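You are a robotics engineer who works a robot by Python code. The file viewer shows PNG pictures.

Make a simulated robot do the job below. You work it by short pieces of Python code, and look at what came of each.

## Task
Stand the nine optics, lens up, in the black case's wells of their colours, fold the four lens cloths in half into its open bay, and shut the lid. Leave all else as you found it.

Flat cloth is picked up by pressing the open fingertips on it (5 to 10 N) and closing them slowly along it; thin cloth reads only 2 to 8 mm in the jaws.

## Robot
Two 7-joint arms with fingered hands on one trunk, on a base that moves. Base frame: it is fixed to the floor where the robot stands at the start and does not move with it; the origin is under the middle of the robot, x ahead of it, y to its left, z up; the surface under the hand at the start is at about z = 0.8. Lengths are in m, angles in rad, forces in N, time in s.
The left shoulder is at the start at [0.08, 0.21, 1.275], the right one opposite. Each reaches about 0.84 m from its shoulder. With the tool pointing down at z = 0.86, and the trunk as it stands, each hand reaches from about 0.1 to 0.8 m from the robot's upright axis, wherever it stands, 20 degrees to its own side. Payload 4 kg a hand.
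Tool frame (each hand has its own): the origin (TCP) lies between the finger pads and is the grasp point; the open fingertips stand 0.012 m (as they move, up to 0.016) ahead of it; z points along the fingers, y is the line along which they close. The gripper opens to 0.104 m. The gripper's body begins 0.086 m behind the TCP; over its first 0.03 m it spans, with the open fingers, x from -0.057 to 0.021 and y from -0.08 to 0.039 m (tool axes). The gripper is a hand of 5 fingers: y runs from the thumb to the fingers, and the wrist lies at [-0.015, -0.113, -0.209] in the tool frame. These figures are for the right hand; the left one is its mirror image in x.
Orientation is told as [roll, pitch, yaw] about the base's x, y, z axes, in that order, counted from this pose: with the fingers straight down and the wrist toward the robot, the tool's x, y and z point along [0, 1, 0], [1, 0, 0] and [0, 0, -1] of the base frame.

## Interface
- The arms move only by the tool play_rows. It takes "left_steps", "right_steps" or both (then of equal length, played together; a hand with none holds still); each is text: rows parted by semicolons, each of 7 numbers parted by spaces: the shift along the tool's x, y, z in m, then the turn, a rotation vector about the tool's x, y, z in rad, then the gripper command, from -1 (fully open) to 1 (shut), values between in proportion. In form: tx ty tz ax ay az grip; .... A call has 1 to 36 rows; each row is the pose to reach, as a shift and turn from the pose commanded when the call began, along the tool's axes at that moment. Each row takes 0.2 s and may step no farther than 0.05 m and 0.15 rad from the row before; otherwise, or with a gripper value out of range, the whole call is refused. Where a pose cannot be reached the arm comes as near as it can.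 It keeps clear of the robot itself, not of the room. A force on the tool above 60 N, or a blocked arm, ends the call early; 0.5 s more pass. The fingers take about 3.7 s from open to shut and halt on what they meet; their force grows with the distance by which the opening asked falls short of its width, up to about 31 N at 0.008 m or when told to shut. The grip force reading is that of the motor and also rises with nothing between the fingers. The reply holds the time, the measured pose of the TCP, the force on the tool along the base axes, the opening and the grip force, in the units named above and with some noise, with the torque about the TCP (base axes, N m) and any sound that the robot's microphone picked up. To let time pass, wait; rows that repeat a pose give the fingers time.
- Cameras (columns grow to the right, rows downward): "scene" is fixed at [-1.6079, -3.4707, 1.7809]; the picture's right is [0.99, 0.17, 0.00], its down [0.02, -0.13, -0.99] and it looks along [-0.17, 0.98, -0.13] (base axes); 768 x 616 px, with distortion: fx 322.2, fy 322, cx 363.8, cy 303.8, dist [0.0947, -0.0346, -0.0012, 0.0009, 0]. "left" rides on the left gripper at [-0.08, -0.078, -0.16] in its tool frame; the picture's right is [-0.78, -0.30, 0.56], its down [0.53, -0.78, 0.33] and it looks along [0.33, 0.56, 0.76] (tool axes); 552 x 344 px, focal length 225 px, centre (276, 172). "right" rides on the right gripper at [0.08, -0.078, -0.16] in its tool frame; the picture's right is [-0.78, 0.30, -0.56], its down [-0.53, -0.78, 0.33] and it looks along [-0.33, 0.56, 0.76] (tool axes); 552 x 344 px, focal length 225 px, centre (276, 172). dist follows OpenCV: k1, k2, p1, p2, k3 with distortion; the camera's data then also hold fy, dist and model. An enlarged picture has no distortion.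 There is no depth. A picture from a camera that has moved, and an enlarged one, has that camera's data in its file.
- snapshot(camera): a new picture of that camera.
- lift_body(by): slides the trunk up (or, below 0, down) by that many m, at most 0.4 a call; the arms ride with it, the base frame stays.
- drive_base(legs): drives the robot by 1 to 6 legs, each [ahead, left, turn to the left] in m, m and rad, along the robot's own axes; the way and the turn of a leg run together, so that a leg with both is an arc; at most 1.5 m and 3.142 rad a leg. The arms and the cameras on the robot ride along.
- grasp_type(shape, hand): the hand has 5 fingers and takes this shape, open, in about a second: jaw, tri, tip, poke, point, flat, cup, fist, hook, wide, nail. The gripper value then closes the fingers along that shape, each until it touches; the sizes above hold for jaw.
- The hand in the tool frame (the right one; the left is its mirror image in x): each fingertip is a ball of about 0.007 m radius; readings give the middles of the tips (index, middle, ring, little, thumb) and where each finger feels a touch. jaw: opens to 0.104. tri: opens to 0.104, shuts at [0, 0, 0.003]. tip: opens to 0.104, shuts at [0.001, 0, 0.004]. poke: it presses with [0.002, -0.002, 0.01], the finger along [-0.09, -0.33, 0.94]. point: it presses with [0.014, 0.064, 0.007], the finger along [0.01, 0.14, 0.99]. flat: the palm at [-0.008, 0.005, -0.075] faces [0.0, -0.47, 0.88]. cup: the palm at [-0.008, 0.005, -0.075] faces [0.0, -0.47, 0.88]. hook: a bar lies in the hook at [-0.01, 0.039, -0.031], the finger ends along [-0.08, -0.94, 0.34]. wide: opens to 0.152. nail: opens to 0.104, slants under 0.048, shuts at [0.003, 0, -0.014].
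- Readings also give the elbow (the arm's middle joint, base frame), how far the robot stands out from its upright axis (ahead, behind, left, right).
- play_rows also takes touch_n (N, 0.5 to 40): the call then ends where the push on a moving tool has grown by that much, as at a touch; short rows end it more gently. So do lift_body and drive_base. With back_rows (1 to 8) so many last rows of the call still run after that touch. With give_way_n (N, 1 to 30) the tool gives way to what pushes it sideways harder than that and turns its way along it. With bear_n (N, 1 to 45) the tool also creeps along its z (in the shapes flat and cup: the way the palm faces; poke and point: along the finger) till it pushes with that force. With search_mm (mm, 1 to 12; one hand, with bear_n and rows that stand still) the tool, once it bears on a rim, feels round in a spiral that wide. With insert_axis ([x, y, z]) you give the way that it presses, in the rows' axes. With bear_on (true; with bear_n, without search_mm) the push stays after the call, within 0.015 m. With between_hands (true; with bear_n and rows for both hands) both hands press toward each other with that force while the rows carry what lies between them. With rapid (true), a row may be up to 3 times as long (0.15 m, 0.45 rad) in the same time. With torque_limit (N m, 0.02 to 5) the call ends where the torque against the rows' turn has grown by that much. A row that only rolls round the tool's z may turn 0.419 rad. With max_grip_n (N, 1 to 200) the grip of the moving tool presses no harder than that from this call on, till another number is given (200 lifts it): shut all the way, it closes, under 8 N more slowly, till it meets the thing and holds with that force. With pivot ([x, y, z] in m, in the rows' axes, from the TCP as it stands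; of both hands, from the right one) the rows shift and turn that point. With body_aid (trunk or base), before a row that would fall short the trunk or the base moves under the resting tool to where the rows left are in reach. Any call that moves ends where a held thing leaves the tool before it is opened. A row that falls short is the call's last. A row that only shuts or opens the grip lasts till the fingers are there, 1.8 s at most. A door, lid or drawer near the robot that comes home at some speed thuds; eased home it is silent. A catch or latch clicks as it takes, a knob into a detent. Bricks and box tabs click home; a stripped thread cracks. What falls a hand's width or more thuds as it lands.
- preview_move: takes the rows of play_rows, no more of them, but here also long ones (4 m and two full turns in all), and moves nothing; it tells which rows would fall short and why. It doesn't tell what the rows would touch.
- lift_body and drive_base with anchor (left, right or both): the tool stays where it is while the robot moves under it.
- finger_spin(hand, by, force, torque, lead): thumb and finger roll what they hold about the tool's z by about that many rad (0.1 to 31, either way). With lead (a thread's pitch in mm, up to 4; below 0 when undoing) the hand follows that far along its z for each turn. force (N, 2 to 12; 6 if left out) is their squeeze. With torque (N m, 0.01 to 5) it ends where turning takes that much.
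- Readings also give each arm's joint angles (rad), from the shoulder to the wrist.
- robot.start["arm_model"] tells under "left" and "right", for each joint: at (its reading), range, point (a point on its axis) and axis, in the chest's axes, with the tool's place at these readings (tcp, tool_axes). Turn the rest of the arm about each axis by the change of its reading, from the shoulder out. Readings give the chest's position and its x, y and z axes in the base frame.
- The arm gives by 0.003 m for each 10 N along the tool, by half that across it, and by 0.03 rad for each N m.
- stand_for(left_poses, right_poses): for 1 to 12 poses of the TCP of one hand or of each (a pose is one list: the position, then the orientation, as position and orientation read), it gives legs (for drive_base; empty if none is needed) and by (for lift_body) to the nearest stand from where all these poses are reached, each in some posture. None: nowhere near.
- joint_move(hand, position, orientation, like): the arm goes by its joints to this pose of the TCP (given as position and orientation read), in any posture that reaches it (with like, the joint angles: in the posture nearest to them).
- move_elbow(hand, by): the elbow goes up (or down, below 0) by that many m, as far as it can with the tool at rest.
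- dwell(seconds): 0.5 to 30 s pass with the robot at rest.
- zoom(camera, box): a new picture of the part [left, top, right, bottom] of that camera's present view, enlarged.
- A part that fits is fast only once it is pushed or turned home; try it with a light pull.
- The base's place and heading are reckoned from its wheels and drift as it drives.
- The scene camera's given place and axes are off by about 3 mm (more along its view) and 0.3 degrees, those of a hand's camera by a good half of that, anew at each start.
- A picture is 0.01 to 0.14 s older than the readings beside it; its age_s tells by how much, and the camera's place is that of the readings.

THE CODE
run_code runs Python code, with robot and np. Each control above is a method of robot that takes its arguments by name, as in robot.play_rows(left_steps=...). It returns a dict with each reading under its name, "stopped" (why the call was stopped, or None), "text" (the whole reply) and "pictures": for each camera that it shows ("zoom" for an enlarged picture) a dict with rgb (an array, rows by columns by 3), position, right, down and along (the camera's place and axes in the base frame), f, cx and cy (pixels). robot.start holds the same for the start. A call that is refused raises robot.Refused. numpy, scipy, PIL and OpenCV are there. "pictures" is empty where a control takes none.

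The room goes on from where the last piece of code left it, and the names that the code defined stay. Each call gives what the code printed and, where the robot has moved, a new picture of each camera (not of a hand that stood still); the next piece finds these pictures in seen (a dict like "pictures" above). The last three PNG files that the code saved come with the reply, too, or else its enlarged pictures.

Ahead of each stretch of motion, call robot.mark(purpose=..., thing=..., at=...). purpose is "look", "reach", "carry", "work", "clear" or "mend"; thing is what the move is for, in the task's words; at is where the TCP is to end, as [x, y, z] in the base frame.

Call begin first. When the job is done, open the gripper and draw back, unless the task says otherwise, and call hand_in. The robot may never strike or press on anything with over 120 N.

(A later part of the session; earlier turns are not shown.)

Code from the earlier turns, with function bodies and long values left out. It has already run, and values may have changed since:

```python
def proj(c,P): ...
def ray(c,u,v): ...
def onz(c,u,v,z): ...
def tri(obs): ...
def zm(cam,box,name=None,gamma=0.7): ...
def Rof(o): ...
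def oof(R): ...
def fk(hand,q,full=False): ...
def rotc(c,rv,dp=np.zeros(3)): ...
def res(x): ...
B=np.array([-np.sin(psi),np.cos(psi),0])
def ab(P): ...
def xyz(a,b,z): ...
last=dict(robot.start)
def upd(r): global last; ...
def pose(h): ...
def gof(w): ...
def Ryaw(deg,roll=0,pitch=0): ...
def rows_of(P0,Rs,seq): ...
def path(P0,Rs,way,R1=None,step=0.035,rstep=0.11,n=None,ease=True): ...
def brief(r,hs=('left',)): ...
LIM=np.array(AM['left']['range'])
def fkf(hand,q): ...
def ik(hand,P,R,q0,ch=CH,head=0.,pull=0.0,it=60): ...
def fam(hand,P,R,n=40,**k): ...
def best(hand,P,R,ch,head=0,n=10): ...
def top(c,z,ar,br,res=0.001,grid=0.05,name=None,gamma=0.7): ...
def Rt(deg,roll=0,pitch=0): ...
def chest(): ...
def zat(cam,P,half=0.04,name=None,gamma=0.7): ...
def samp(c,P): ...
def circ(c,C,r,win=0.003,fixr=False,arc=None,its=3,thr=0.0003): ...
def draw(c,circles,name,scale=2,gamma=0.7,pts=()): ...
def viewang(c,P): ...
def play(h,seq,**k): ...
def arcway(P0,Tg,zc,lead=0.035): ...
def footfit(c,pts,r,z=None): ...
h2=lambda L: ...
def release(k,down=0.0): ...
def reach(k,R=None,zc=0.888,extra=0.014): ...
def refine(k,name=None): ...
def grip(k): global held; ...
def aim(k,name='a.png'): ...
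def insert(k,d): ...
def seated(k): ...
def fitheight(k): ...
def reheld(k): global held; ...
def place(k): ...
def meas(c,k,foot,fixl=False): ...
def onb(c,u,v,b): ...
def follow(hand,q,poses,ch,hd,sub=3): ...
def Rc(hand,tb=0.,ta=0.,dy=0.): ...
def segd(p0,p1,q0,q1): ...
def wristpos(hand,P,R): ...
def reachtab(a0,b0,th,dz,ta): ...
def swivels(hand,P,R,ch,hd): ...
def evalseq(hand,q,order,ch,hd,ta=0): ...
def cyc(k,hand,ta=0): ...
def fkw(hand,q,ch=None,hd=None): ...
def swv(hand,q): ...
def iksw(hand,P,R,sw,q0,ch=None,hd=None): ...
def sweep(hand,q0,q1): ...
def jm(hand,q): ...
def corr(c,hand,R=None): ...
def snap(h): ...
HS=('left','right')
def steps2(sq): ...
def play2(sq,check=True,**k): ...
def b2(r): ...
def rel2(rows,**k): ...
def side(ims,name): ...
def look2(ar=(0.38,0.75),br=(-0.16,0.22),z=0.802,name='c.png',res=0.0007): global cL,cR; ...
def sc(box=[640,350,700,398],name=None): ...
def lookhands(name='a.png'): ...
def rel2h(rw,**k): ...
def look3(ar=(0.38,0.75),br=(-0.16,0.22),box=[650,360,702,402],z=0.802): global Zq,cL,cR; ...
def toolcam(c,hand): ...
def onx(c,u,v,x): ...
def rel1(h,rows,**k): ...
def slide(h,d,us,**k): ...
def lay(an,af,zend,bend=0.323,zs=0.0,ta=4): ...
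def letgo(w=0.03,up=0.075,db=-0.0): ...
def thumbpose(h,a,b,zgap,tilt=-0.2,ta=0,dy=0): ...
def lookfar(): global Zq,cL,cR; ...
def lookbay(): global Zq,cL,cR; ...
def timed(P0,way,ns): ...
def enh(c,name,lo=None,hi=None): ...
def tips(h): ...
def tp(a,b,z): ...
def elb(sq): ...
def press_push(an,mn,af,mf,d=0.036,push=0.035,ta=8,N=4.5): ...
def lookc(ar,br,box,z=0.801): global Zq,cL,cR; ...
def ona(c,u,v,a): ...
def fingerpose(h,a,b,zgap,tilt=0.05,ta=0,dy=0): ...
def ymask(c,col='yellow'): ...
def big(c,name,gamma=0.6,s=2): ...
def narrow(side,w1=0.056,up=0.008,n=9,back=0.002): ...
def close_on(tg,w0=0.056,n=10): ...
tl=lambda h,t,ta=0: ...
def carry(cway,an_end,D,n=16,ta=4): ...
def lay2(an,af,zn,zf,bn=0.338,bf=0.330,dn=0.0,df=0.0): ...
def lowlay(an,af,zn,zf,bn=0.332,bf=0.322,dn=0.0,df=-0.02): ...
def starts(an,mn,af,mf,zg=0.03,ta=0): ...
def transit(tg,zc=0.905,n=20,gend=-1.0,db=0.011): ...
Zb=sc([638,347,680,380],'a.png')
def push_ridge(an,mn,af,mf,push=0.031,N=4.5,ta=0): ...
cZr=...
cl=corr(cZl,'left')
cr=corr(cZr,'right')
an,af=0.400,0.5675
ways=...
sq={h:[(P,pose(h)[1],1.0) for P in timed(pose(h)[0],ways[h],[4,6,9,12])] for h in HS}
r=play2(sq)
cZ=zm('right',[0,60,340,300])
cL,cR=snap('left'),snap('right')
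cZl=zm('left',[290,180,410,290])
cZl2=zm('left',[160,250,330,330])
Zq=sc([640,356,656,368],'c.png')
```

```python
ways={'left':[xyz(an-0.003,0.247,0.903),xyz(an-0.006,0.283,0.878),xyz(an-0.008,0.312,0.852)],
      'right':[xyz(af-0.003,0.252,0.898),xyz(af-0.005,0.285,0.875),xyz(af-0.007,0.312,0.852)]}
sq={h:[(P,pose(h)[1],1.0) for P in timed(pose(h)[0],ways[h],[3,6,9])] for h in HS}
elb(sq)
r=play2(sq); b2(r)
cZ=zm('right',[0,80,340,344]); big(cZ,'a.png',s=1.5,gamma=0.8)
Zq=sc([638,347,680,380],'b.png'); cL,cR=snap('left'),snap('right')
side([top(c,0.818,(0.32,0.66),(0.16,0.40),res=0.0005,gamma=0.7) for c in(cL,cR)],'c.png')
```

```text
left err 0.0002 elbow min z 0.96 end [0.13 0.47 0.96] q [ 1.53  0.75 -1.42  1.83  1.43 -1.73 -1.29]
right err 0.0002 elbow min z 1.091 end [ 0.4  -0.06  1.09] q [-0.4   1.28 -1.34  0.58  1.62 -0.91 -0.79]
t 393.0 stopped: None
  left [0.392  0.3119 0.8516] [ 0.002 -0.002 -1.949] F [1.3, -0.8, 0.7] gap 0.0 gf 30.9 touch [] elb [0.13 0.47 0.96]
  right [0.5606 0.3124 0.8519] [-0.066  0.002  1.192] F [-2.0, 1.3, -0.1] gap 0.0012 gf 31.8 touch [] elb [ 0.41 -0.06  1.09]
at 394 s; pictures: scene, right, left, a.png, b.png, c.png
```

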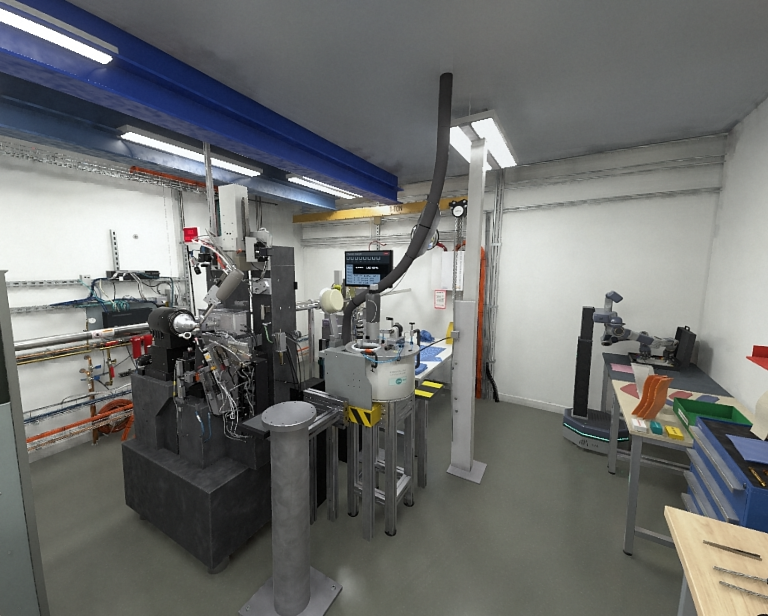

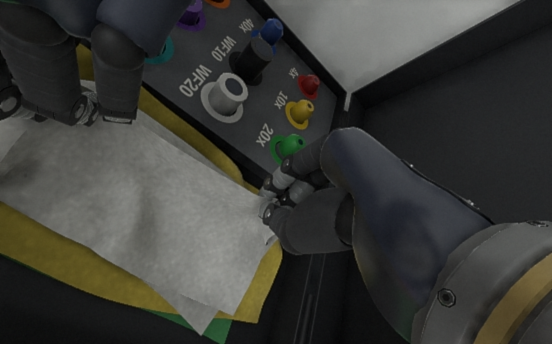

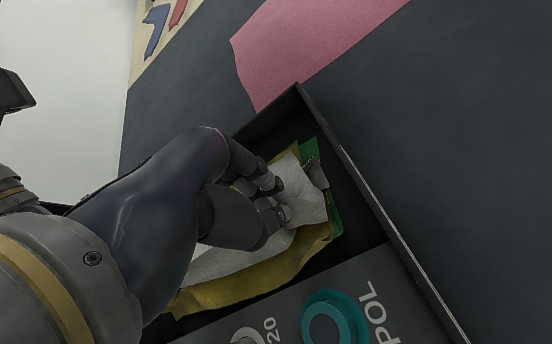

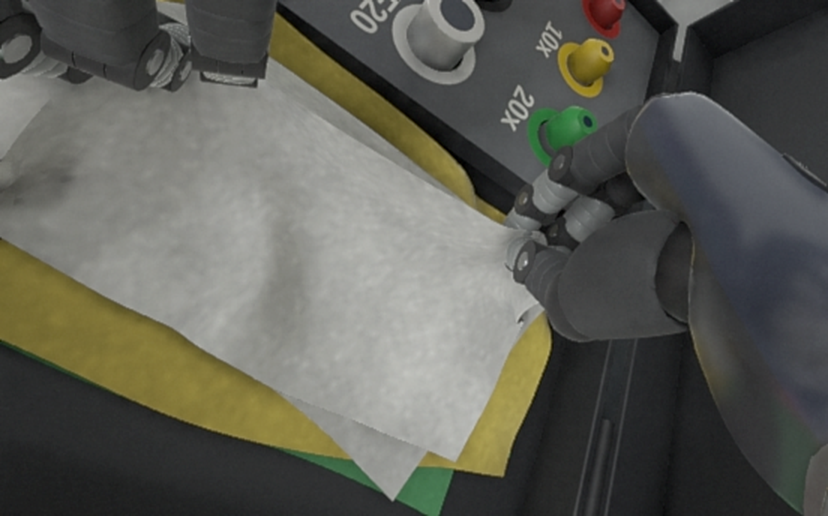

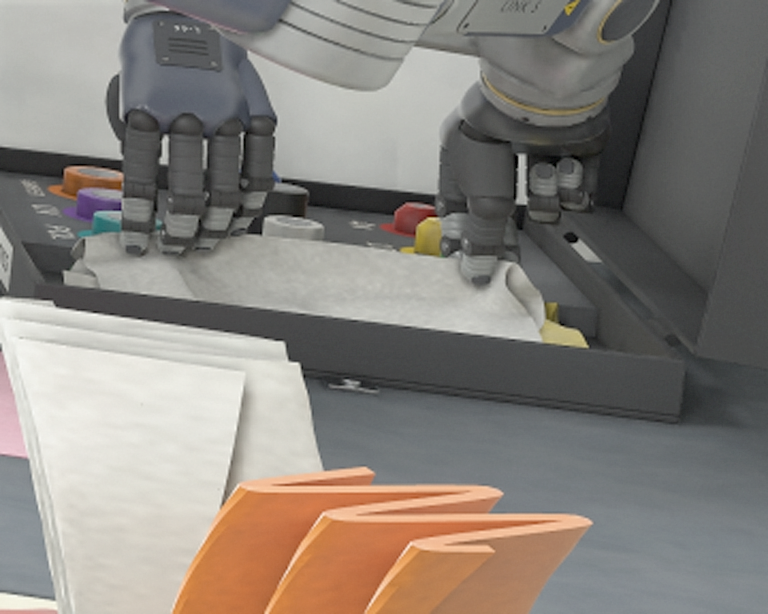

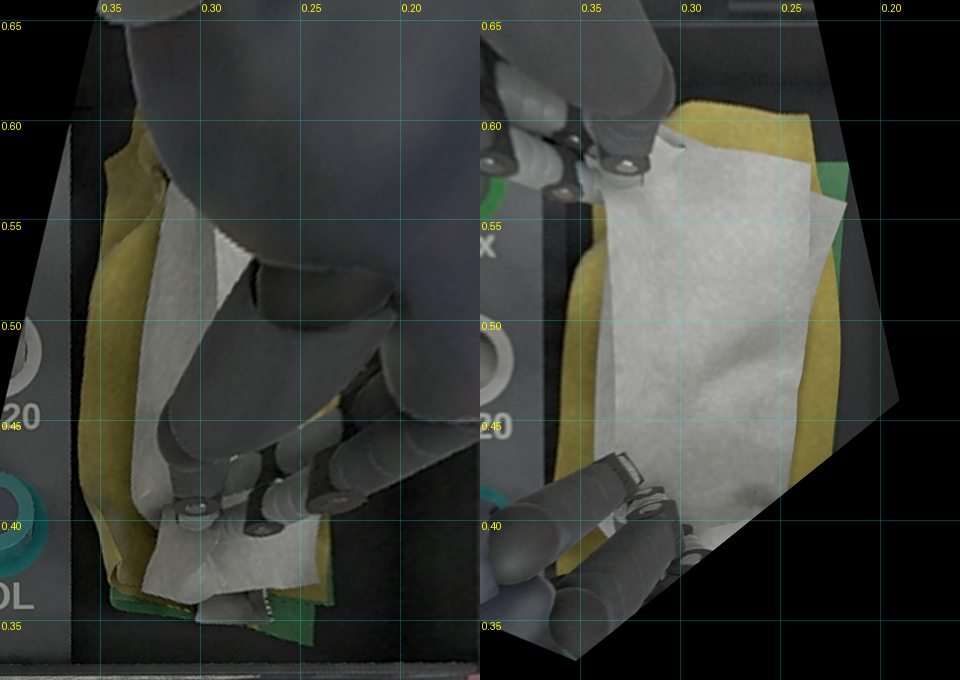

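```python
cZl=zm('left',[255,125,365,260]); big(cZl,'a.png',s=2,gamma=0.5)
Zq=sc([638,357,654,369],'c.png')
```

```text
at 394 s; pictures: a.png, c.png
```

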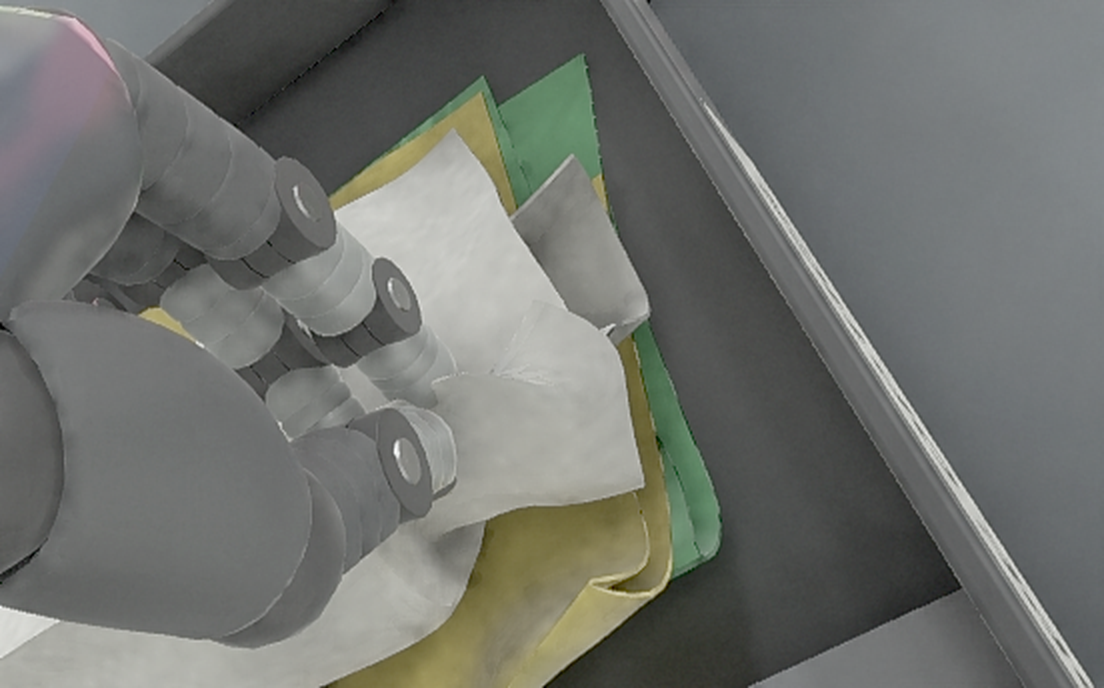

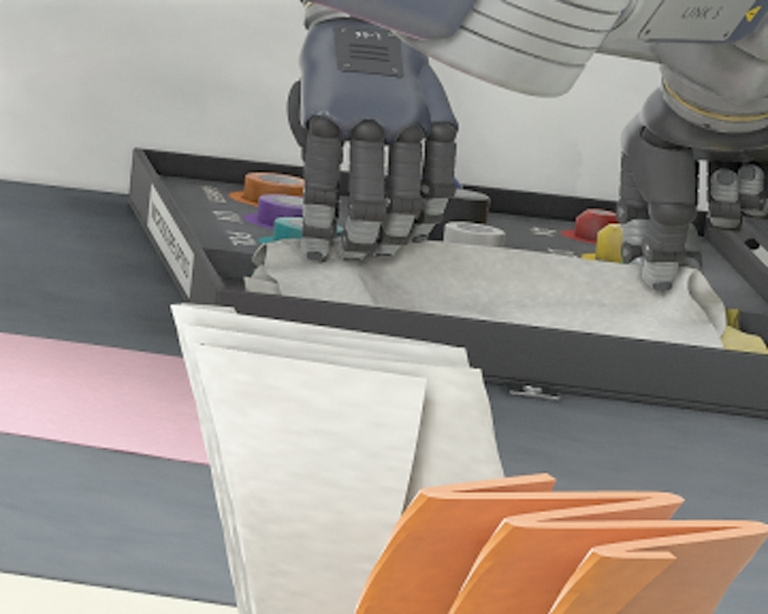

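```python
Zf=sc([540,335,680,470],'a.png')
ch,hd=chest(); print(ab(ch),hd,last['stands out'])
def simulate(da,db,dz,q0,P0s,verbose=True):
    tg=starts(0.182,0.026,0.365,0.020); out=[]
    for h in HS:
        P0,Rs=P0s[h]; q=q0[h]
        for i in range(1,11):
            q,e,pts=ik(h,P0,Rs,q,ch=ch+xyz(da,db,dz)*i/10,head=hd,it=12)
        Pt,Rq=tg[h]
        ps=path(P0,Rs,[(P0+Pt)/2+[0,0,0.02],Pt],Rq,n=15)
        Pl=Pt-[0,0,0.03]; ps+=[(Pl,Rq),(Pl+0.03*B,Rq),(Pl-0.06*B,tl(h,-0.11)),(Pl-0.025*B,Rc(h)),(Pl-0.025*B+[0,0,0.04],Rc(h))]
        a=0.389 if h=='left' else 0.5725; Rl=Rc(h,ta=0 if h=='left' else 4)
        ps+=path(ps[-1][0],ps[-1][1],[xyz(a-0.11,0.03,0.945),xyz(a-0.03,0.06,0.985),xyz(a,0.13,0.96),xyz(a,0.245,0.89),xyz(a,0.33,0.86)],Rl,n=15)
        o=follow(h,q,ps,ch+xyz(da,db,dz),hd)
        Q=np.array([x[0] for x in o]); E=np.array([ab(x[2][3]) for x in o]); mg=np.minimum(Q-LIM[:,0],LIM[:,1]-Q)
        out.append('%s err %.4f margin %.2f(j%d) elb min %s pick %s end %s'%(h,max(x[1] for x in o),mg.min(),mg.min(0).argmin()+1,E[E[:,2].argmin()].round(2),E[16].round(2),E[-1].round(2)))
    print((da,db,dz),'\n   '+'\n   '.join(out))
P0s={h:(pose(h)[0]+[0,0,0.05]+0.01*B,pose(h)[1]) for h in HS}
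q0={h:follow(h,np.array(last[h+'_joint angles']),[P0s[h]],ch,hd)[-1][0] for h in HS}
for da,db,dz in [(0,0.2,0),(0,0.2,0.04),(-0.05,0.2,0),(-0.05,0.2,0.04),(-0.05,0.25,0.03),(-0.08,0.15,0.0),(-0.04,0.15,0.04)]: simulate(da,db,dz,q0,P0s)
```

```text
[0.0581 0.0639 1.1805] -0.385 [0.56, 0.27, 0.48, 0.29]
(0, 0.2, 0) 
   left err 0.0002 margin 0.35(j6) elb min [0.2  0.59 0.91] pick [0.32 0.43 0.95] end [0.2  0.59 0.91]
   right err 0.0002 margin 0.19(j1) elb min [ 0.11 -0.2   1.01] pick [ 0.11 -0.2   1.01] end [ 0.41 -0.03  1.09]
(0, 0.2, 0.04) 
   left err 0.0002 margin 0.32(j6) elb min [0.16 0.55 0.93] pick [0.28 0.45 0.96] end [0.16 0.55 0.93]
   right err 0.0002 margin 0.20(j1) elb min [ 0.11 -0.19  1.05] pick [ 0.11 -0.19  1.05] end [ 0.4  -0.03  1.11]
(-0.05, 0.2, 0) 
   left err 0.0002 margin 0.47(j6) elb min [0.2  0.62 0.94] pick [0.29 0.44 0.96] end [0.2  0.62 0.94]
   right err 0.0002 margin 0.38(j1) elb min [ 0.11 -0.19  1.  ] pick [ 0.11 -0.19  1.  ] end [0.36 0.   1.08]
(-0.05, 0.2, 0.04) 
   left err 0.0002 margin 0.50(j6) elb min [0.17 0.6  0.96] pick [0.26 0.46 0.97] end [0.17 0.6  0.96]
   right err 0.0002 margin 0.39(j1) elb min [ 0.1  -0.18  1.03] pick [ 0.1  -0.18  1.03] end [0.36 0.01 1.11]
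(-0.05, 0.25, 0.03) 
   left err 0.0002 margin 0.60(j6) elb min [0.21 0.65 0.97] pick [0.28 0.45 0.99] end [0.21 0.65 0.97]
   right err 0.0002 margin 0.38(j1) elb min [ 0.09 -0.13  1.03] pick [ 0.09 -0.13  1.03] end [0.35 0.02 1.1 ]
(-0.08, 0.15, 0.0) 
   left err 0.0002 margin 0.42(j6) elb min [0.25 0.41 0.95] pick [0.25 0.45 0.95] end [0.17 0.58 0.95]
   right err 0.0002 margin 0.45(j4) elb min [ 0.12 -0.22  1.  ] pick [ 0.12 -0.22  1.  ] end [0.34 0.03 1.1 ]
(-0.04, 0.15, 0.04) 
   left err 0.0002 margin 0.32(j6) elb min [0.15 0.53 0.95] pick [0.22 0.45 0.95] end [0.15 0.53 0.95]
   right err 0.0002 margin 0.39(j1) elb min [ 0.13 -0.23  1.03] pick [ 0.13 -0.23  1.03] end [ 0.37 -0.    1.11]
at 394 s; pictures: a.png
```

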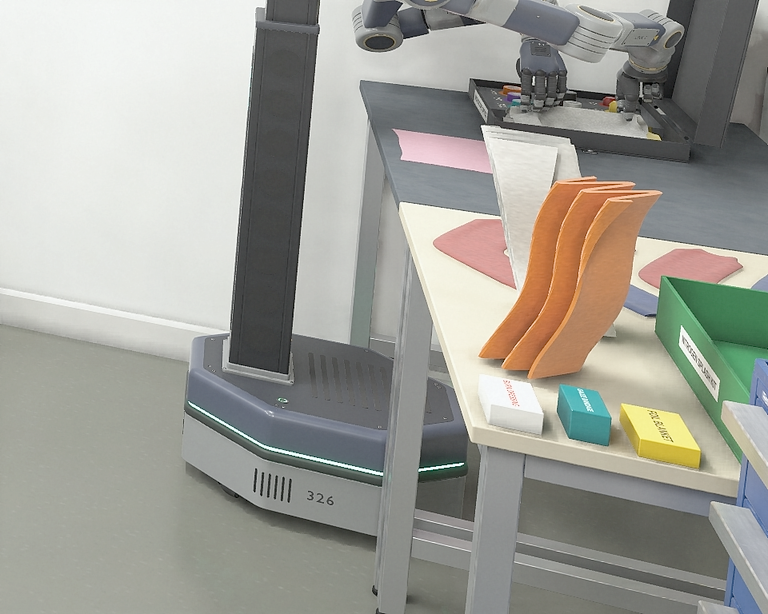

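```python
for nm,(u,v,z) in dict(corner=(360,82,0.8),wall1=(5,322,0),wall2=(100,340,0),wall3=(180,358,0),base=(183,462,0.02),legR=(385,612,0)).items(): print(nm,np.round(ab(onz(Zf,u,v,z)),3))
for nm,(u,v) in dict(legtop=(378,160),legmid=(362,300)).items(): print(nm,[np.round(ona(Zf,u,v,a),3) for a in (0.14,0.16,0.18)])
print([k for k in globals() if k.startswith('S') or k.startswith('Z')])
st=robot.start['pictures']
print(st.keys())
```

```text
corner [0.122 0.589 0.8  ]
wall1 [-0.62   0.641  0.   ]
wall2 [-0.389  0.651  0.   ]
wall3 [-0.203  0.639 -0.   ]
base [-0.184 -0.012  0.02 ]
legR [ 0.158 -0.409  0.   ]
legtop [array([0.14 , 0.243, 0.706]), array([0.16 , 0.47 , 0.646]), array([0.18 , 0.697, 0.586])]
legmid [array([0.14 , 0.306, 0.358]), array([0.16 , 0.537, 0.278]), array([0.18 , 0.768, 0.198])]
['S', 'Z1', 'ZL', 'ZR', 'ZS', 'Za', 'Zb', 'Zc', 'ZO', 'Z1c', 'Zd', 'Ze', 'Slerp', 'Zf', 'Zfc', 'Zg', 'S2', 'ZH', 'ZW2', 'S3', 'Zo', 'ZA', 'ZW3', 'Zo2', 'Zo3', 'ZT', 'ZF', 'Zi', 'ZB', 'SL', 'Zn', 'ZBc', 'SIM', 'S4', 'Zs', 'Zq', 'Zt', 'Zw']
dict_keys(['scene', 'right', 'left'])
at 394 s; pictures: none, as the robot has not moved
```

```python
def simulate(da,db,dz,q0,P0s,up=0):
    tg=starts(0.182,0.026,0.365,0.020); out=[]
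    for h in HS:
        P0,Rs=P0s[h]; q=q0[h]; E0=[]
        for i in range(1,11):
            q,e,pts=ik(h,P0+[0,0,dz],Rs,q,ch=ch+xyz(da,db,0)*i/10+[0,0,dz],head=hd,it=12); E0.append(ab(pts[3]))
        Pt,Rq=tg[h]; P0=P0+[0,0,dz]
        ps=path(P0,Rs,[(P0+Pt)/2+[0,0,0.02],Pt],Rq,n=15)
        Pl=Pt-[0,0,0.03]; ps+=[(Pl,Rq),(Pl+0.03*B,Rq),(Pl-0.06*B,tl(h,-0.11)),(Pl-0.025*B,Rc(h)),(Pl-0.025*B+[0,0,0.04],Rc(h))]
        a=0.389 if h=='left' else 0.5725; Rl=Rc(h,ta=0 if h=='left' else 6)
        ps+=path(ps[-1][0],ps[-1][1],[xyz(a-0.11,0.03,0.945),xyz(a-0.03,0.06,0.985),xyz(a,0.13,0.96),xyz(a,0.245,0.89),xyz(a,0.33,0.86)],Rl,n=15)
        o=follow(h,q,ps,ch+xyz(da,db,dz),hd)
        Q=np.array([x[0] for x in o]); E=np.array(E0+[ab(x[2][3]) for x in o]); mg=np.minimum(Q-LIM[:,0],LIM[:,1]-Q)
        out.append('%s err %.4f mg %.2f(j%d) lowest %s maxb %.2f pick %s'%(h,max(x[1] for x in o),mg.min(),mg.min(0).argmin()+1,E[E[:,2].argmin()].round(2),E[:,1].max(),E[26].round(2)))
    print((da,db,dz),' | '.join(out))
P0s={h:(pose(h)[0]+[0,0,0.02]+0.01*B,pose(h)[1]) for h in HS}
q0={h:follow(h,np.array(last[h+'_joint angles']),[P0s[h]],ch,hd)[-1][0] for h in HS}
for dz in (0.035,0.06):
  for da in (-0.02,-0.05):
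    for db in (0.08,0.11,0.14): simulate(da,db,dz,q0,P0s)
```

```text
(-0.02, 0.08, 0.035) left err 0.1770 mg 0.02(j1) lowest [0.1  0.36 0.92] maxb 0.55 pick [0.19 0.45 0.94] | right err 0.0000 mg 0.46(j1) lowest [ 0.19 -0.3   1.04] maxb -0.03 pick [ 0.19 -0.3   1.04]
(-0.02, 0.11, 0.035) left err 0.1363 mg 0.02(j1) lowest [0.09 0.39 0.92] maxb 0.58 pick [0.19 0.45 0.93] | right err 0.0000 mg 0.39(j1) lowest [ 0.16 -0.27  1.04] maxb -0.03 pick [ 0.16 -0.27  1.04]
(-0.02, 0.14, 0.035) left err 0.0002 mg 0.19(j6) lowest [0.14 0.49 0.93] maxb 0.60 pick [0.21 0.45 0.93] | right err 0.0002 mg 0.34(j1) lowest [ 0.14 -0.25  1.04] maxb -0.03 pick [ 0.14 -0.25  1.04]
(-0.05, 0.08, 0.035) left err 0.0002 mg 0.13(j6) lowest [0.12 0.38 0.92] maxb 0.56 pick [0.18 0.46 0.95] | right err 0.0000 mg 0.38(j4) lowest [ 0.17 -0.28  1.03] maxb 0.00 pick [ 0.17 -0.28  1.03]
(-0.05, 0.11, 0.035) left err 0.0002 mg 0.23(j6) lowest [0.18 0.42 0.93] maxb 0.58 pick [0.18 0.45 0.94] | right err 0.0000 mg 0.49(j1) lowest [ 0.15 -0.26  1.03] maxb -0.00 pick [ 0.15 -0.26  1.03]
(-0.05, 0.14, 0.035) left err 0.0002 mg 0.33(j6) lowest [0.21 0.45 0.95] maxb 0.60 pick [0.21 0.45 0.95] | right err 0.0002 mg 0.44(j1) lowest [ 0.13 -0.24  1.03] maxb -0.00 pick [ 0.13 -0.24  1.03]
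(-0.02, 0.08, 0.06) left err 0.1459 mg 0.02(j1) lowest [0.12 0.38 0.94] maxb 0.55 pick [0.17 0.46 0.97] | right err 0.0000 mg 0.47(j1) lowest [ 0.19 -0.29  1.05] maxb -0.02 pick [ 0.19 -0.29  1.05]
(-0.02, 0.11, 0.06) left err 0.1089 mg 0.02(j1) lowest [0.1  0.4  0.94] maxb 0.58 pick [0.19 0.46 0.96] | right err 0.0000 mg 0.40(j1) lowest [ 0.16 -0.27  1.05] maxb -0.02 pick [ 0.16 -0.27  1.05]
(-0.02, 0.14, 0.06) left err 0.0000 mg 0.20(j6) lowest [0.13 0.47 0.95] maxb 0.60 pick [0.18 0.46 0.95] | right err 0.0002 mg 0.34(j1) lowest [ 0.14 -0.24  1.05] maxb -0.02 pick [ 0.14 -0.24  1.05]
(-0.05, 0.08, 0.06) left err 0.1872 mg 0.02(j1) lowest [0.06 0.35 0.94] maxb 0.56 pick [0.16 0.46 0.97] | right err 0.0000 mg 0.29(j4) lowest [ 0.17 -0.28  1.04] maxb 0.01 pick [ 0.17 -0.28  1.04]
(-0.05, 0.11, 0.06) left err 0.0002 mg 0.24(j6) lowest [0.12 0.41 0.94] maxb 0.58 pick [0.17 0.46 0.96] | right err 0.0000 mg 0.47(j4) lowest [ 0.15 -0.25  1.04] maxb 0.01 pick [ 0.15 -0.25  1.04]
(-0.05, 0.14, 0.06) left err 0.0002 mg 0.36(j6) lowest [0.19 0.46 0.96] maxb 0.60 pick [0.19 0.46 0.96] | right err 0.0002 mg 0.45(j1) lowest [ 0.13 -0.23  1.04] maxb 0.00 pick [ 0.13 -0.23  1.04]
at 394 s; pictures: none, as the robot has not moved
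```

```python
def simulate(da,db,dz,q0,P0s):
    tg=starts(0.182,0.026,0.365,0.020,zg=0.06); out=[]; sh=xyz(da,db,dz)
    for h in HS:
        P0,Rs=P0s[h]; Pt,Rq=tg[h]; P1=Pt-sh
        o0=follow(h,q0[h],path(P0,Rs,[P0+[0,0,0.03]-0.03*B,P1],Rq,n=15),ch,hd)
        Pl=Pt-[0,0,0.06]; ps=[(Pt,Rq),(Pl,Rq),(Pl+0.03*B,Rq),(Pl-0.06*B,tl(h,-0.11)),(Pl-0.025*B,Rc(h)),(Pl-0.025*B+[0,0,0.04],Rc(h))]
        a=0.389 if h=='left' else 0.5725; Rl=Rc(h,ta=0 if h=='left' else 6)
        ps+=path(ps[-1][0],ps[-1][1],[xyz(a-0.11,0.03,0.945),xyz(a-0.03,0.06,0.985),xyz(a,0.13,0.96),xyz(a,0.245,0.89),xyz(a,0.33,0.86)],Rl,n=15)
        o=follow(h,o0[-1][0],ps,ch+sh,hd); o=o0+o
        Q=np.array([x[0] for x in o]); E=np.array([ab(x[2][3]) for x in o]); mg=np.minimum(Q-LIM[:,0],LIM[:,1]-Q)
        out.append('%s err %.4f mg %.2f(j%d@%d) lowest %s maxb %.2f end %s'%(h,max(x[1] for x in o),mg.min(),mg.min(0).argmin()+1,mg.min(1).argmin(),E[E[:,2].argmin()].round(2),E[:,1].max(),E[-1].round(2)))
    print((da,db,dz),' | '.join(out))
for dz in (0.0,0.03):
  for da in (-0.04,-0.06):
    for db in (0.08,0.11,0.14): simulate(da,db,dz,q0,P0s)
```

```text
(-0.04, 0.08, 0.0) left err 0.0002 mg 0.13(j6@35) lowest [0.21 0.4  0.91] maxb 0.49 end [0.15 0.49 0.92] | right err 0.0000 mg 0.52(j1@18) lowest [ 0.18 -0.29  1.  ] maxb -0.02 end [ 0.38 -0.02  1.1 ]
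(-0.04, 0.11, 0.0) left err 0.0002 mg 0.20(j6@35) lowest [0.24 0.4  0.92] maxb 0.52 end [0.15 0.52 0.92] | right err 0.0002 mg 0.45(j1@18) lowest [ 0.16 -0.27  1.01] maxb -0.02 end [ 0.38 -0.02  1.09]
(-0.04, 0.14, 0.0) left err 0.0002 mg 0.24(j6@0) lowest [0.16 0.55 0.92] maxb 0.55 end [0.16 0.55 0.92] | right err 0.0002 mg 0.40(j1@18) lowest [ 0.14 -0.25  1.01] maxb -0.02 end [ 0.38 -0.02  1.09]
(-0.06, 0.08, 0.0) left err 0.0002 mg 0.20(j6@35) lowest [0.2  0.4  0.91] maxb 0.50 end [0.14 0.5  0.93] | right err 0.0000 mg 0.38(j4@35) lowest [ 0.18 -0.29  1.  ] maxb 0.01 end [0.35 0.01 1.1 ]
(-0.06, 0.11, 0.0) left err 0.0002 mg 0.24(j6@0) lowest [0.23 0.4  0.92] maxb 0.53 end [0.15 0.53 0.93] | right err 0.0002 mg 0.53(j1@18) lowest [ 0.16 -0.27  1.  ] maxb -0.00 end [ 0.36 -0.    1.1 ]
(-0.06, 0.14, 0.0) left err 0.0002 mg 0.24(j6@0) lowest [0.16 0.56 0.93] maxb 0.56 end [0.16 0.56 0.93] | right err 0.0002 mg 0.48(j1@18) lowest [ 0.14 -0.24  1.01] maxb -0.00 end [ 0.36 -0.    1.09]
(-0.04, 0.08, 0.03) left err 0.0002 mg 0.17(j6@35) lowest [0.26 0.31 0.91] maxb 0.49 end [0.14 0.47 0.94] | right err 0.0002 mg 0.49(j4@35) lowest [ 0.21 -0.39  1.02] maxb -0.01 end [ 0.37 -0.01  1.11]
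(-0.04, 0.11, 0.03) left err 0.0002 mg 0.24(j6@0) lowest [0.29 0.3  0.93] maxb 0.50 end [0.14 0.5  0.94] | right err 0.0002 mg 0.45(j1@18) lowest [ 0.19 -0.4   1.02] maxb -0.01 end [ 0.38 -0.01  1.11]
(-0.04, 0.14, 0.03) left err 0.0002 mg 0.24(j6@0) lowest [0.3  0.33 0.94] maxb 0.54 end [0.15 0.54 0.94] | right err 0.0002 mg 0.41(j1@18) lowest [ 0.17 -0.4   1.03] maxb -0.01 end [ 0.38 -0.01  1.11]
(-0.06, 0.08, 0.03) left err 0.0002 mg 0.24(j6@0) lowest [0.28 0.32 0.92] maxb 0.49 end [0.13 0.49 0.95] | right err 0.0000 mg 0.29(j4@35) lowest [ 0.23 -0.39  1.02] maxb 0.02 end [0.35 0.02 1.12]
(-0.06, 0.11, 0.03) left err 0.0002 mg 0.24(j6@0) lowest [0.3  0.31 0.93] maxb 0.52 end [0.14 0.52 0.95] | right err 0.0002 mg 0.46(j4@35) lowest [ 0.21 -0.39  1.02] maxb 0.01 end [0.35 0.01 1.11]
(-0.06, 0.14, 0.03) left err 0.0002 mg 0.24(j6@0) lowest [0.31 0.34 0.94] maxb 0.55 end [0.15 0.55 0.95] | right err 0.0002 mg 0.48(j1@18) lowest [ 0.19 -0.4   1.02] maxb 0.00 end [0.36 0.   1.11]
at 394 s; pictures: none, as the robot has not moved
```

```python
def raise_elb(h,q,by,ch,hd):
    P,R,pts=fkw(h,q,ch,hd); z0=pts[3][2]; q=q.copy()
    for k in range(300):
        p,r_,pt,axs=fkf(h,q); J=np.vstack([np.cross(axs,p-pt).T,axs.T]); nv=np.linalg.svd(J)[2][-1]
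        if (fkf(h,q+1e-3*nv)[2][3][2]-pt[3][2])*by<0: nv=-nv
        q,e,pts=ik(h,P,R,q+0.01*nv,ch=ch,head=hd,it=5)
        if abs(pts[3][2]-z0)>=abs(by): break
    return q
for up in (0.04,0.07):
  q1=dict(q0); q1['left']=raise_elb('left',q0['left'],up,ch,hd); print('up',up,ab(fkw('left',q1['left'],ch,hd)[2][3]).round(2))
  for da,db in ((-0.05,0.05),(-0.06,0.07),(-0.06,0.09),(-0.04,0.09)): simulate(da,db,0.0,q1,P0s)
```

```text
up 0.04 [0.13 0.52 1.01]
(-0.05, 0.05, 0.0) left err 0.0002 mg 0.25(j6@35) lowest [0.23 0.41 0.93] maxb 0.52 end [0.14 0.51 0.95] | right err 0.0000 mg 0.28(j4@35) lowest [ 0.2  -0.31  1.01] maxb 0.00 end [0.36 0.   1.11]
(-0.06, 0.07, 0.0) left err 0.0002 mg 0.31(j6@35) lowest [0.23 0.41 0.93] maxb 0.53 end [0.14 0.53 0.95] | right err 0.0000 mg 0.31(j4@35) lowest [ 0.18 -0.29  1.  ] maxb 0.01 end [0.35 0.01 1.11]
(-0.06, 0.09, 0.0) left err 0.0002 mg 0.34(j4@9) lowest [0.24 0.41 0.94] maxb 0.55 end [0.15 0.55 0.95] | right err 0.0000 mg 0.43(j4@35) lowest [ 0.17 -0.28  1.  ] maxb 0.00 end [0.36 0.   1.1 ]
(-0.04, 0.09, 0.0) left err 0.0002 mg 0.29(j6@35) lowest [0.26 0.4  0.93] maxb 0.54 end [0.15 0.54 0.94] | right err 0.0002 mg 0.50(j1@18) lowest [ 0.18 -0.29  1.01] maxb -0.02 end [ 0.38 -0.02  1.1 ]
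up 0.07 [0.13 0.54 1.04]
(-0.05, 0.05, 0.0) left err 0.0002 mg 0.28(j4@10) lowest [0.26 0.41 0.95] maxb 0.54 end [0.13 0.53 0.97] | right err 0.0000 mg 0.28(j4@35) lowest [ 0.2  -0.31  1.01] maxb 0.00 end [0.36 0.   1.11]
(-0.06, 0.07, 0.0) left err 0.0002 mg 0.32(j4@9) lowest [0.26 0.41 0.95] maxb 0.55 end [0.14 0.55 0.98] | right err 0.0000 mg 0.31(j4@35) lowest [ 0.18 -0.29  1.  ] maxb 0.01 end [0.35 0.01 1.11]
(-0.06, 0.09, 0.0) left err 0.0002 mg 0.34(j4@9) lowest [0.27 0.41 0.96] maxb 0.57 end [0.15 0.57 0.98] | right err 0.0000 mg 0.43(j4@35) lowest [ 0.17 -0.28  1.  ] maxb 0.00 end [0.36 0.   1.1 ]
(-0.04, 0.09, 0.0) left err 0.0002 mg 0.31(j4@9) lowest [0.28 0.4  0.95] maxb 0.57 end [0.15 0.57 0.97] | right err 0.0002 mg 0.50(j1@18) lowest [ 0.18 -0.29  1.01] maxb -0.02 end [ 0.38 -0.02  1.1 ]
at 394 s; pictures: none, as the robot has not moved
```

```python
DA,DB=-0.06,0.07
tg=starts(0.182,0.026,0.365,0.020,zg=0.055); tg={h:(tg[h][0]-xyz(DA,DB,0),tg[h][1]) for h in HS}
# draw the near end out first
pre={'left':[(pose('left')[0]+0.018*u*B+[0,0,0.001*u],pose('left')[1],1.0) for u in(0.3,0.7,1)],'right':[(pose('right')[0]+0.006*u*B,pose('right')[1],1.0) for u in(0.3,0.7,1)]}
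keep=dict(last)
for h in HS: last[h+'_position']=pre[h][-1][0].tolist()
sq=transit(tg,zc=0.92,n=17,db=0.009); last=keep
sq={h:pre[h]+sq[h] for h in HS}
elb(sq)
o=follow('left',np.array(last['left_joint angles']),[(P,R) for P,R,g in sq['left']],ch,hd); print(np.array([ab(x[2][3]) for x in o[::3]]).round(2))
print(max(np.linalg.norm(a[0]-b[0]) for h in HS for a,b in zip(sq[h][1:],sq[h][:-1])))
robot.mark(purpose='clear',thing='white lens cloth',at=tg['right'][0].tolist())
r=play2(sq); b2(r)
Zb=sc([638,347,680,380],'a.png'); cL,cR=snap('left'),snap('right')
side([top(c,0.82,(0.31,0.66),(0.16,0.40),res=0.0005,gamma=0.6) for c in(cR,)],'c.png')
```

```text
left err 0.0001 elbow min z 0.936 end [0.3  0.32 0.94] q [ 0.17  0.62 -1.5   2.14  0.65 -1.51  0.13]
right err 0.0002 elbow min z 1.035 end [ 0.24 -0.39  1.04] q [ 1.07  1.06 -1.65  1.86  1.63 -1.13 -0.9 ]
[[0.13 0.48 0.96]
 [0.13 0.48 0.96]
 [0.12 0.48 0.97]
 [0.13 0.49 0.97]
 [0.14 0.5  0.98]
 [0.16 0.48 0.97]
 [0.2  0.46 0.95]
 [0.26 0.42 0.94]
 [0.3  0.35 0.94]]
0.02685966217439273
t 399.7 stopped: None
  left [ 0.24   -0.0276  0.8733] [ 0.002  0.091 -1.946] F [-1.9, -0.1, 1.4] gap 0.0975 gf 0.1 touch [] elb [0.31 0.32 0.94]
  right [ 0.4253 -0.0319  0.8723] [ 0.002 -0.112  1.192] F [-1.4, 0.7, -1.8] gap 0.0955 gf 0.1 touch [] elb [ 0.24 -0.39  1.04]
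at 400 s; pictures: scene, right, left, a.png, c.png
```

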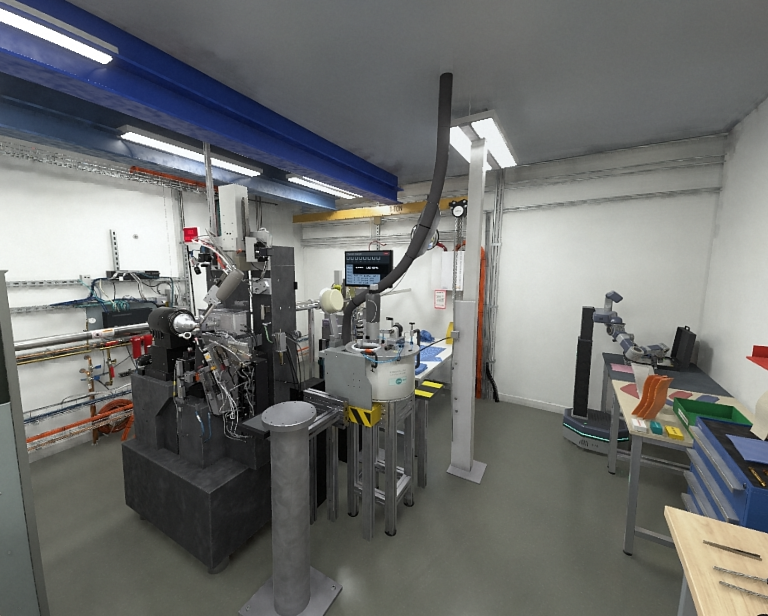

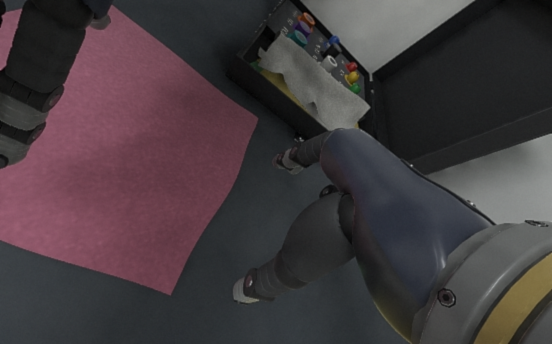

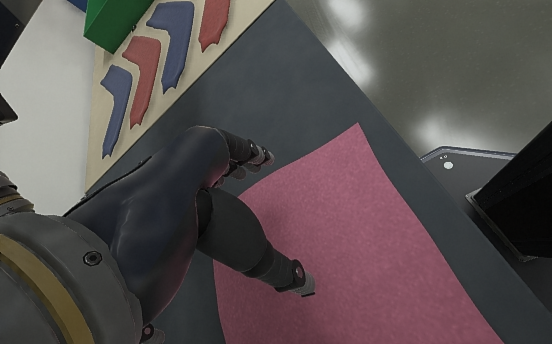

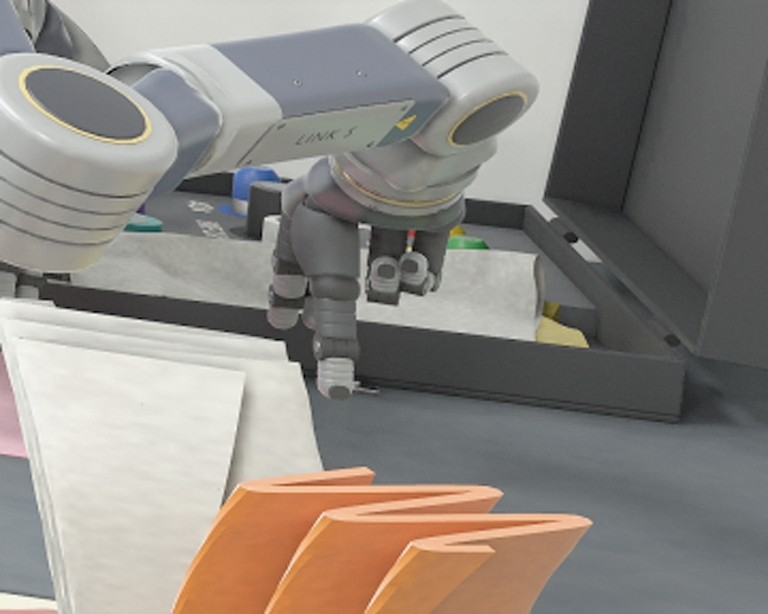

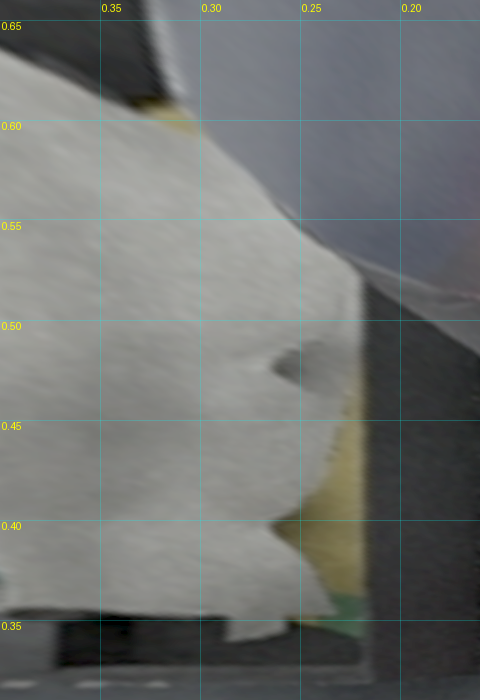

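```python
ch,hd=chest(); sh=xyz(DA,DB,0)
for up in (0.03,0.05,0.07,0.09):
    h='left'; q=raise_elb(h,np.array(last['left_joint angles']),up,ch,hd); Pt,Rq=pose(h); Pt=Pt+sh; Pl=Pt-[0,0,0.055]
    ps=[(Pt,Rq),(Pl,Rq),(Pl+0.03*B,Rq),(Pl-0.06*B,tl(h,-0.11)),(Pl-0.025*B,Rc(h)),(Pl-0.025*B+[0,0,0.04],Rc(h))]; a=0.389
    ps+=path(ps[-1][0],ps[-1][1],[xyz(a-0.11,0.03,0.945),xyz(a-0.03,0.06,0.985),xyz(a,0.13,0.96),xyz(a,0.245,0.89),xyz(a,0.32,0.865)],Rc(h),n=15)
    o=follow(h,q,ps,ch+sh,hd); E=np.array([ab(x[2][3]) for x in o]); Q=np.array([x[0] for x in o]); mg=np.minimum(Q-LIM[:,0],LIM[:,1]-Q)
    print(up,'err %.4f'%max(x[1] for x in o),'mg %.2f'%mg.min(),'lowest',E[E[:,2].argmin()].round(2),'end',E[-1].round(2))
```

```text
0.03 err 0.0002 mg 0.38 lowest [0.25 0.41 0.94] end [0.14 0.54 0.97]
0.05 err 0.0002 mg 0.42 lowest [0.27 0.4  0.96] end [0.14 0.56 0.99]
0.07 err 0.0002 mg 0.42 lowest [0.28 0.4  0.97] end [0.15 0.57 1.01]
0.09 err 0.0002 mg 0.42 lowest [0.3  0.4  0.99] end [0.15 0.59 1.03]
at 400 s; pictures: none, as the robot has not moved
```

```python
robot.mark(purpose='reach',thing='pink lens cloth',at=(pose('right')[0]+sh).tolist())
r=upd(robot.move_elbow(hand='left',by=0.045)); b2(r)
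r=upd(robot.drive_base(legs=[[DA,DB,0.0]])); b2(r); print(ab(np.array(r['chest position'])),r['robot x, y, heading'])
cL,cR=snap('left'),snap('right'); Zq=sc([605,340,695,412],'b.png')
side([top(c,0.801,(0.12,0.44),(-0.13,0.21),res=0.0006) for c in(cL,cR,Zq)],'c.png')
top(cR,0.84,(0.30,0.70),(0.15,0.62),res=0.0006,name='a.png',gamma=0.55)
```

```text
t 401.3 stopped: None
  left [ 0.2403 -0.0274  0.8737] [ 0.003  0.091 -1.946] F [0.8, -0.9, 0.3] gap 0.0975 gf 0.0 touch [] elb [0.36 0.33 0.98]
  right [ 0.4257 -0.0317  0.8726] [ 0.002 -0.11   1.192] F [0.1, 1.1, -1.4] gap 0.0955 gf 0.1 touch [] elb [ 0.24 -0.39  1.04]
t 403.1 stopped: None
  left [0.1842 0.041  0.873 ] [-0.002  0.092 -1.948] F [-1.8, 2.3, 0.7] gap 0.0975 gf 0.0 touch [] elb [0.3  0.4  0.98]
  right [0.37   0.0367 0.8723] [ 0.002 -0.112  1.192] F [0.4, 0.4, -2.1] gap 0.0955 gf 0.2 touch [] elb [ 0.19 -0.32  1.04]
[0.0017 0.129  1.1804] [0.0466, 0.121, -0.385]
at 403 s; pictures: scene, right, left, b.png, c.png, a.png
```

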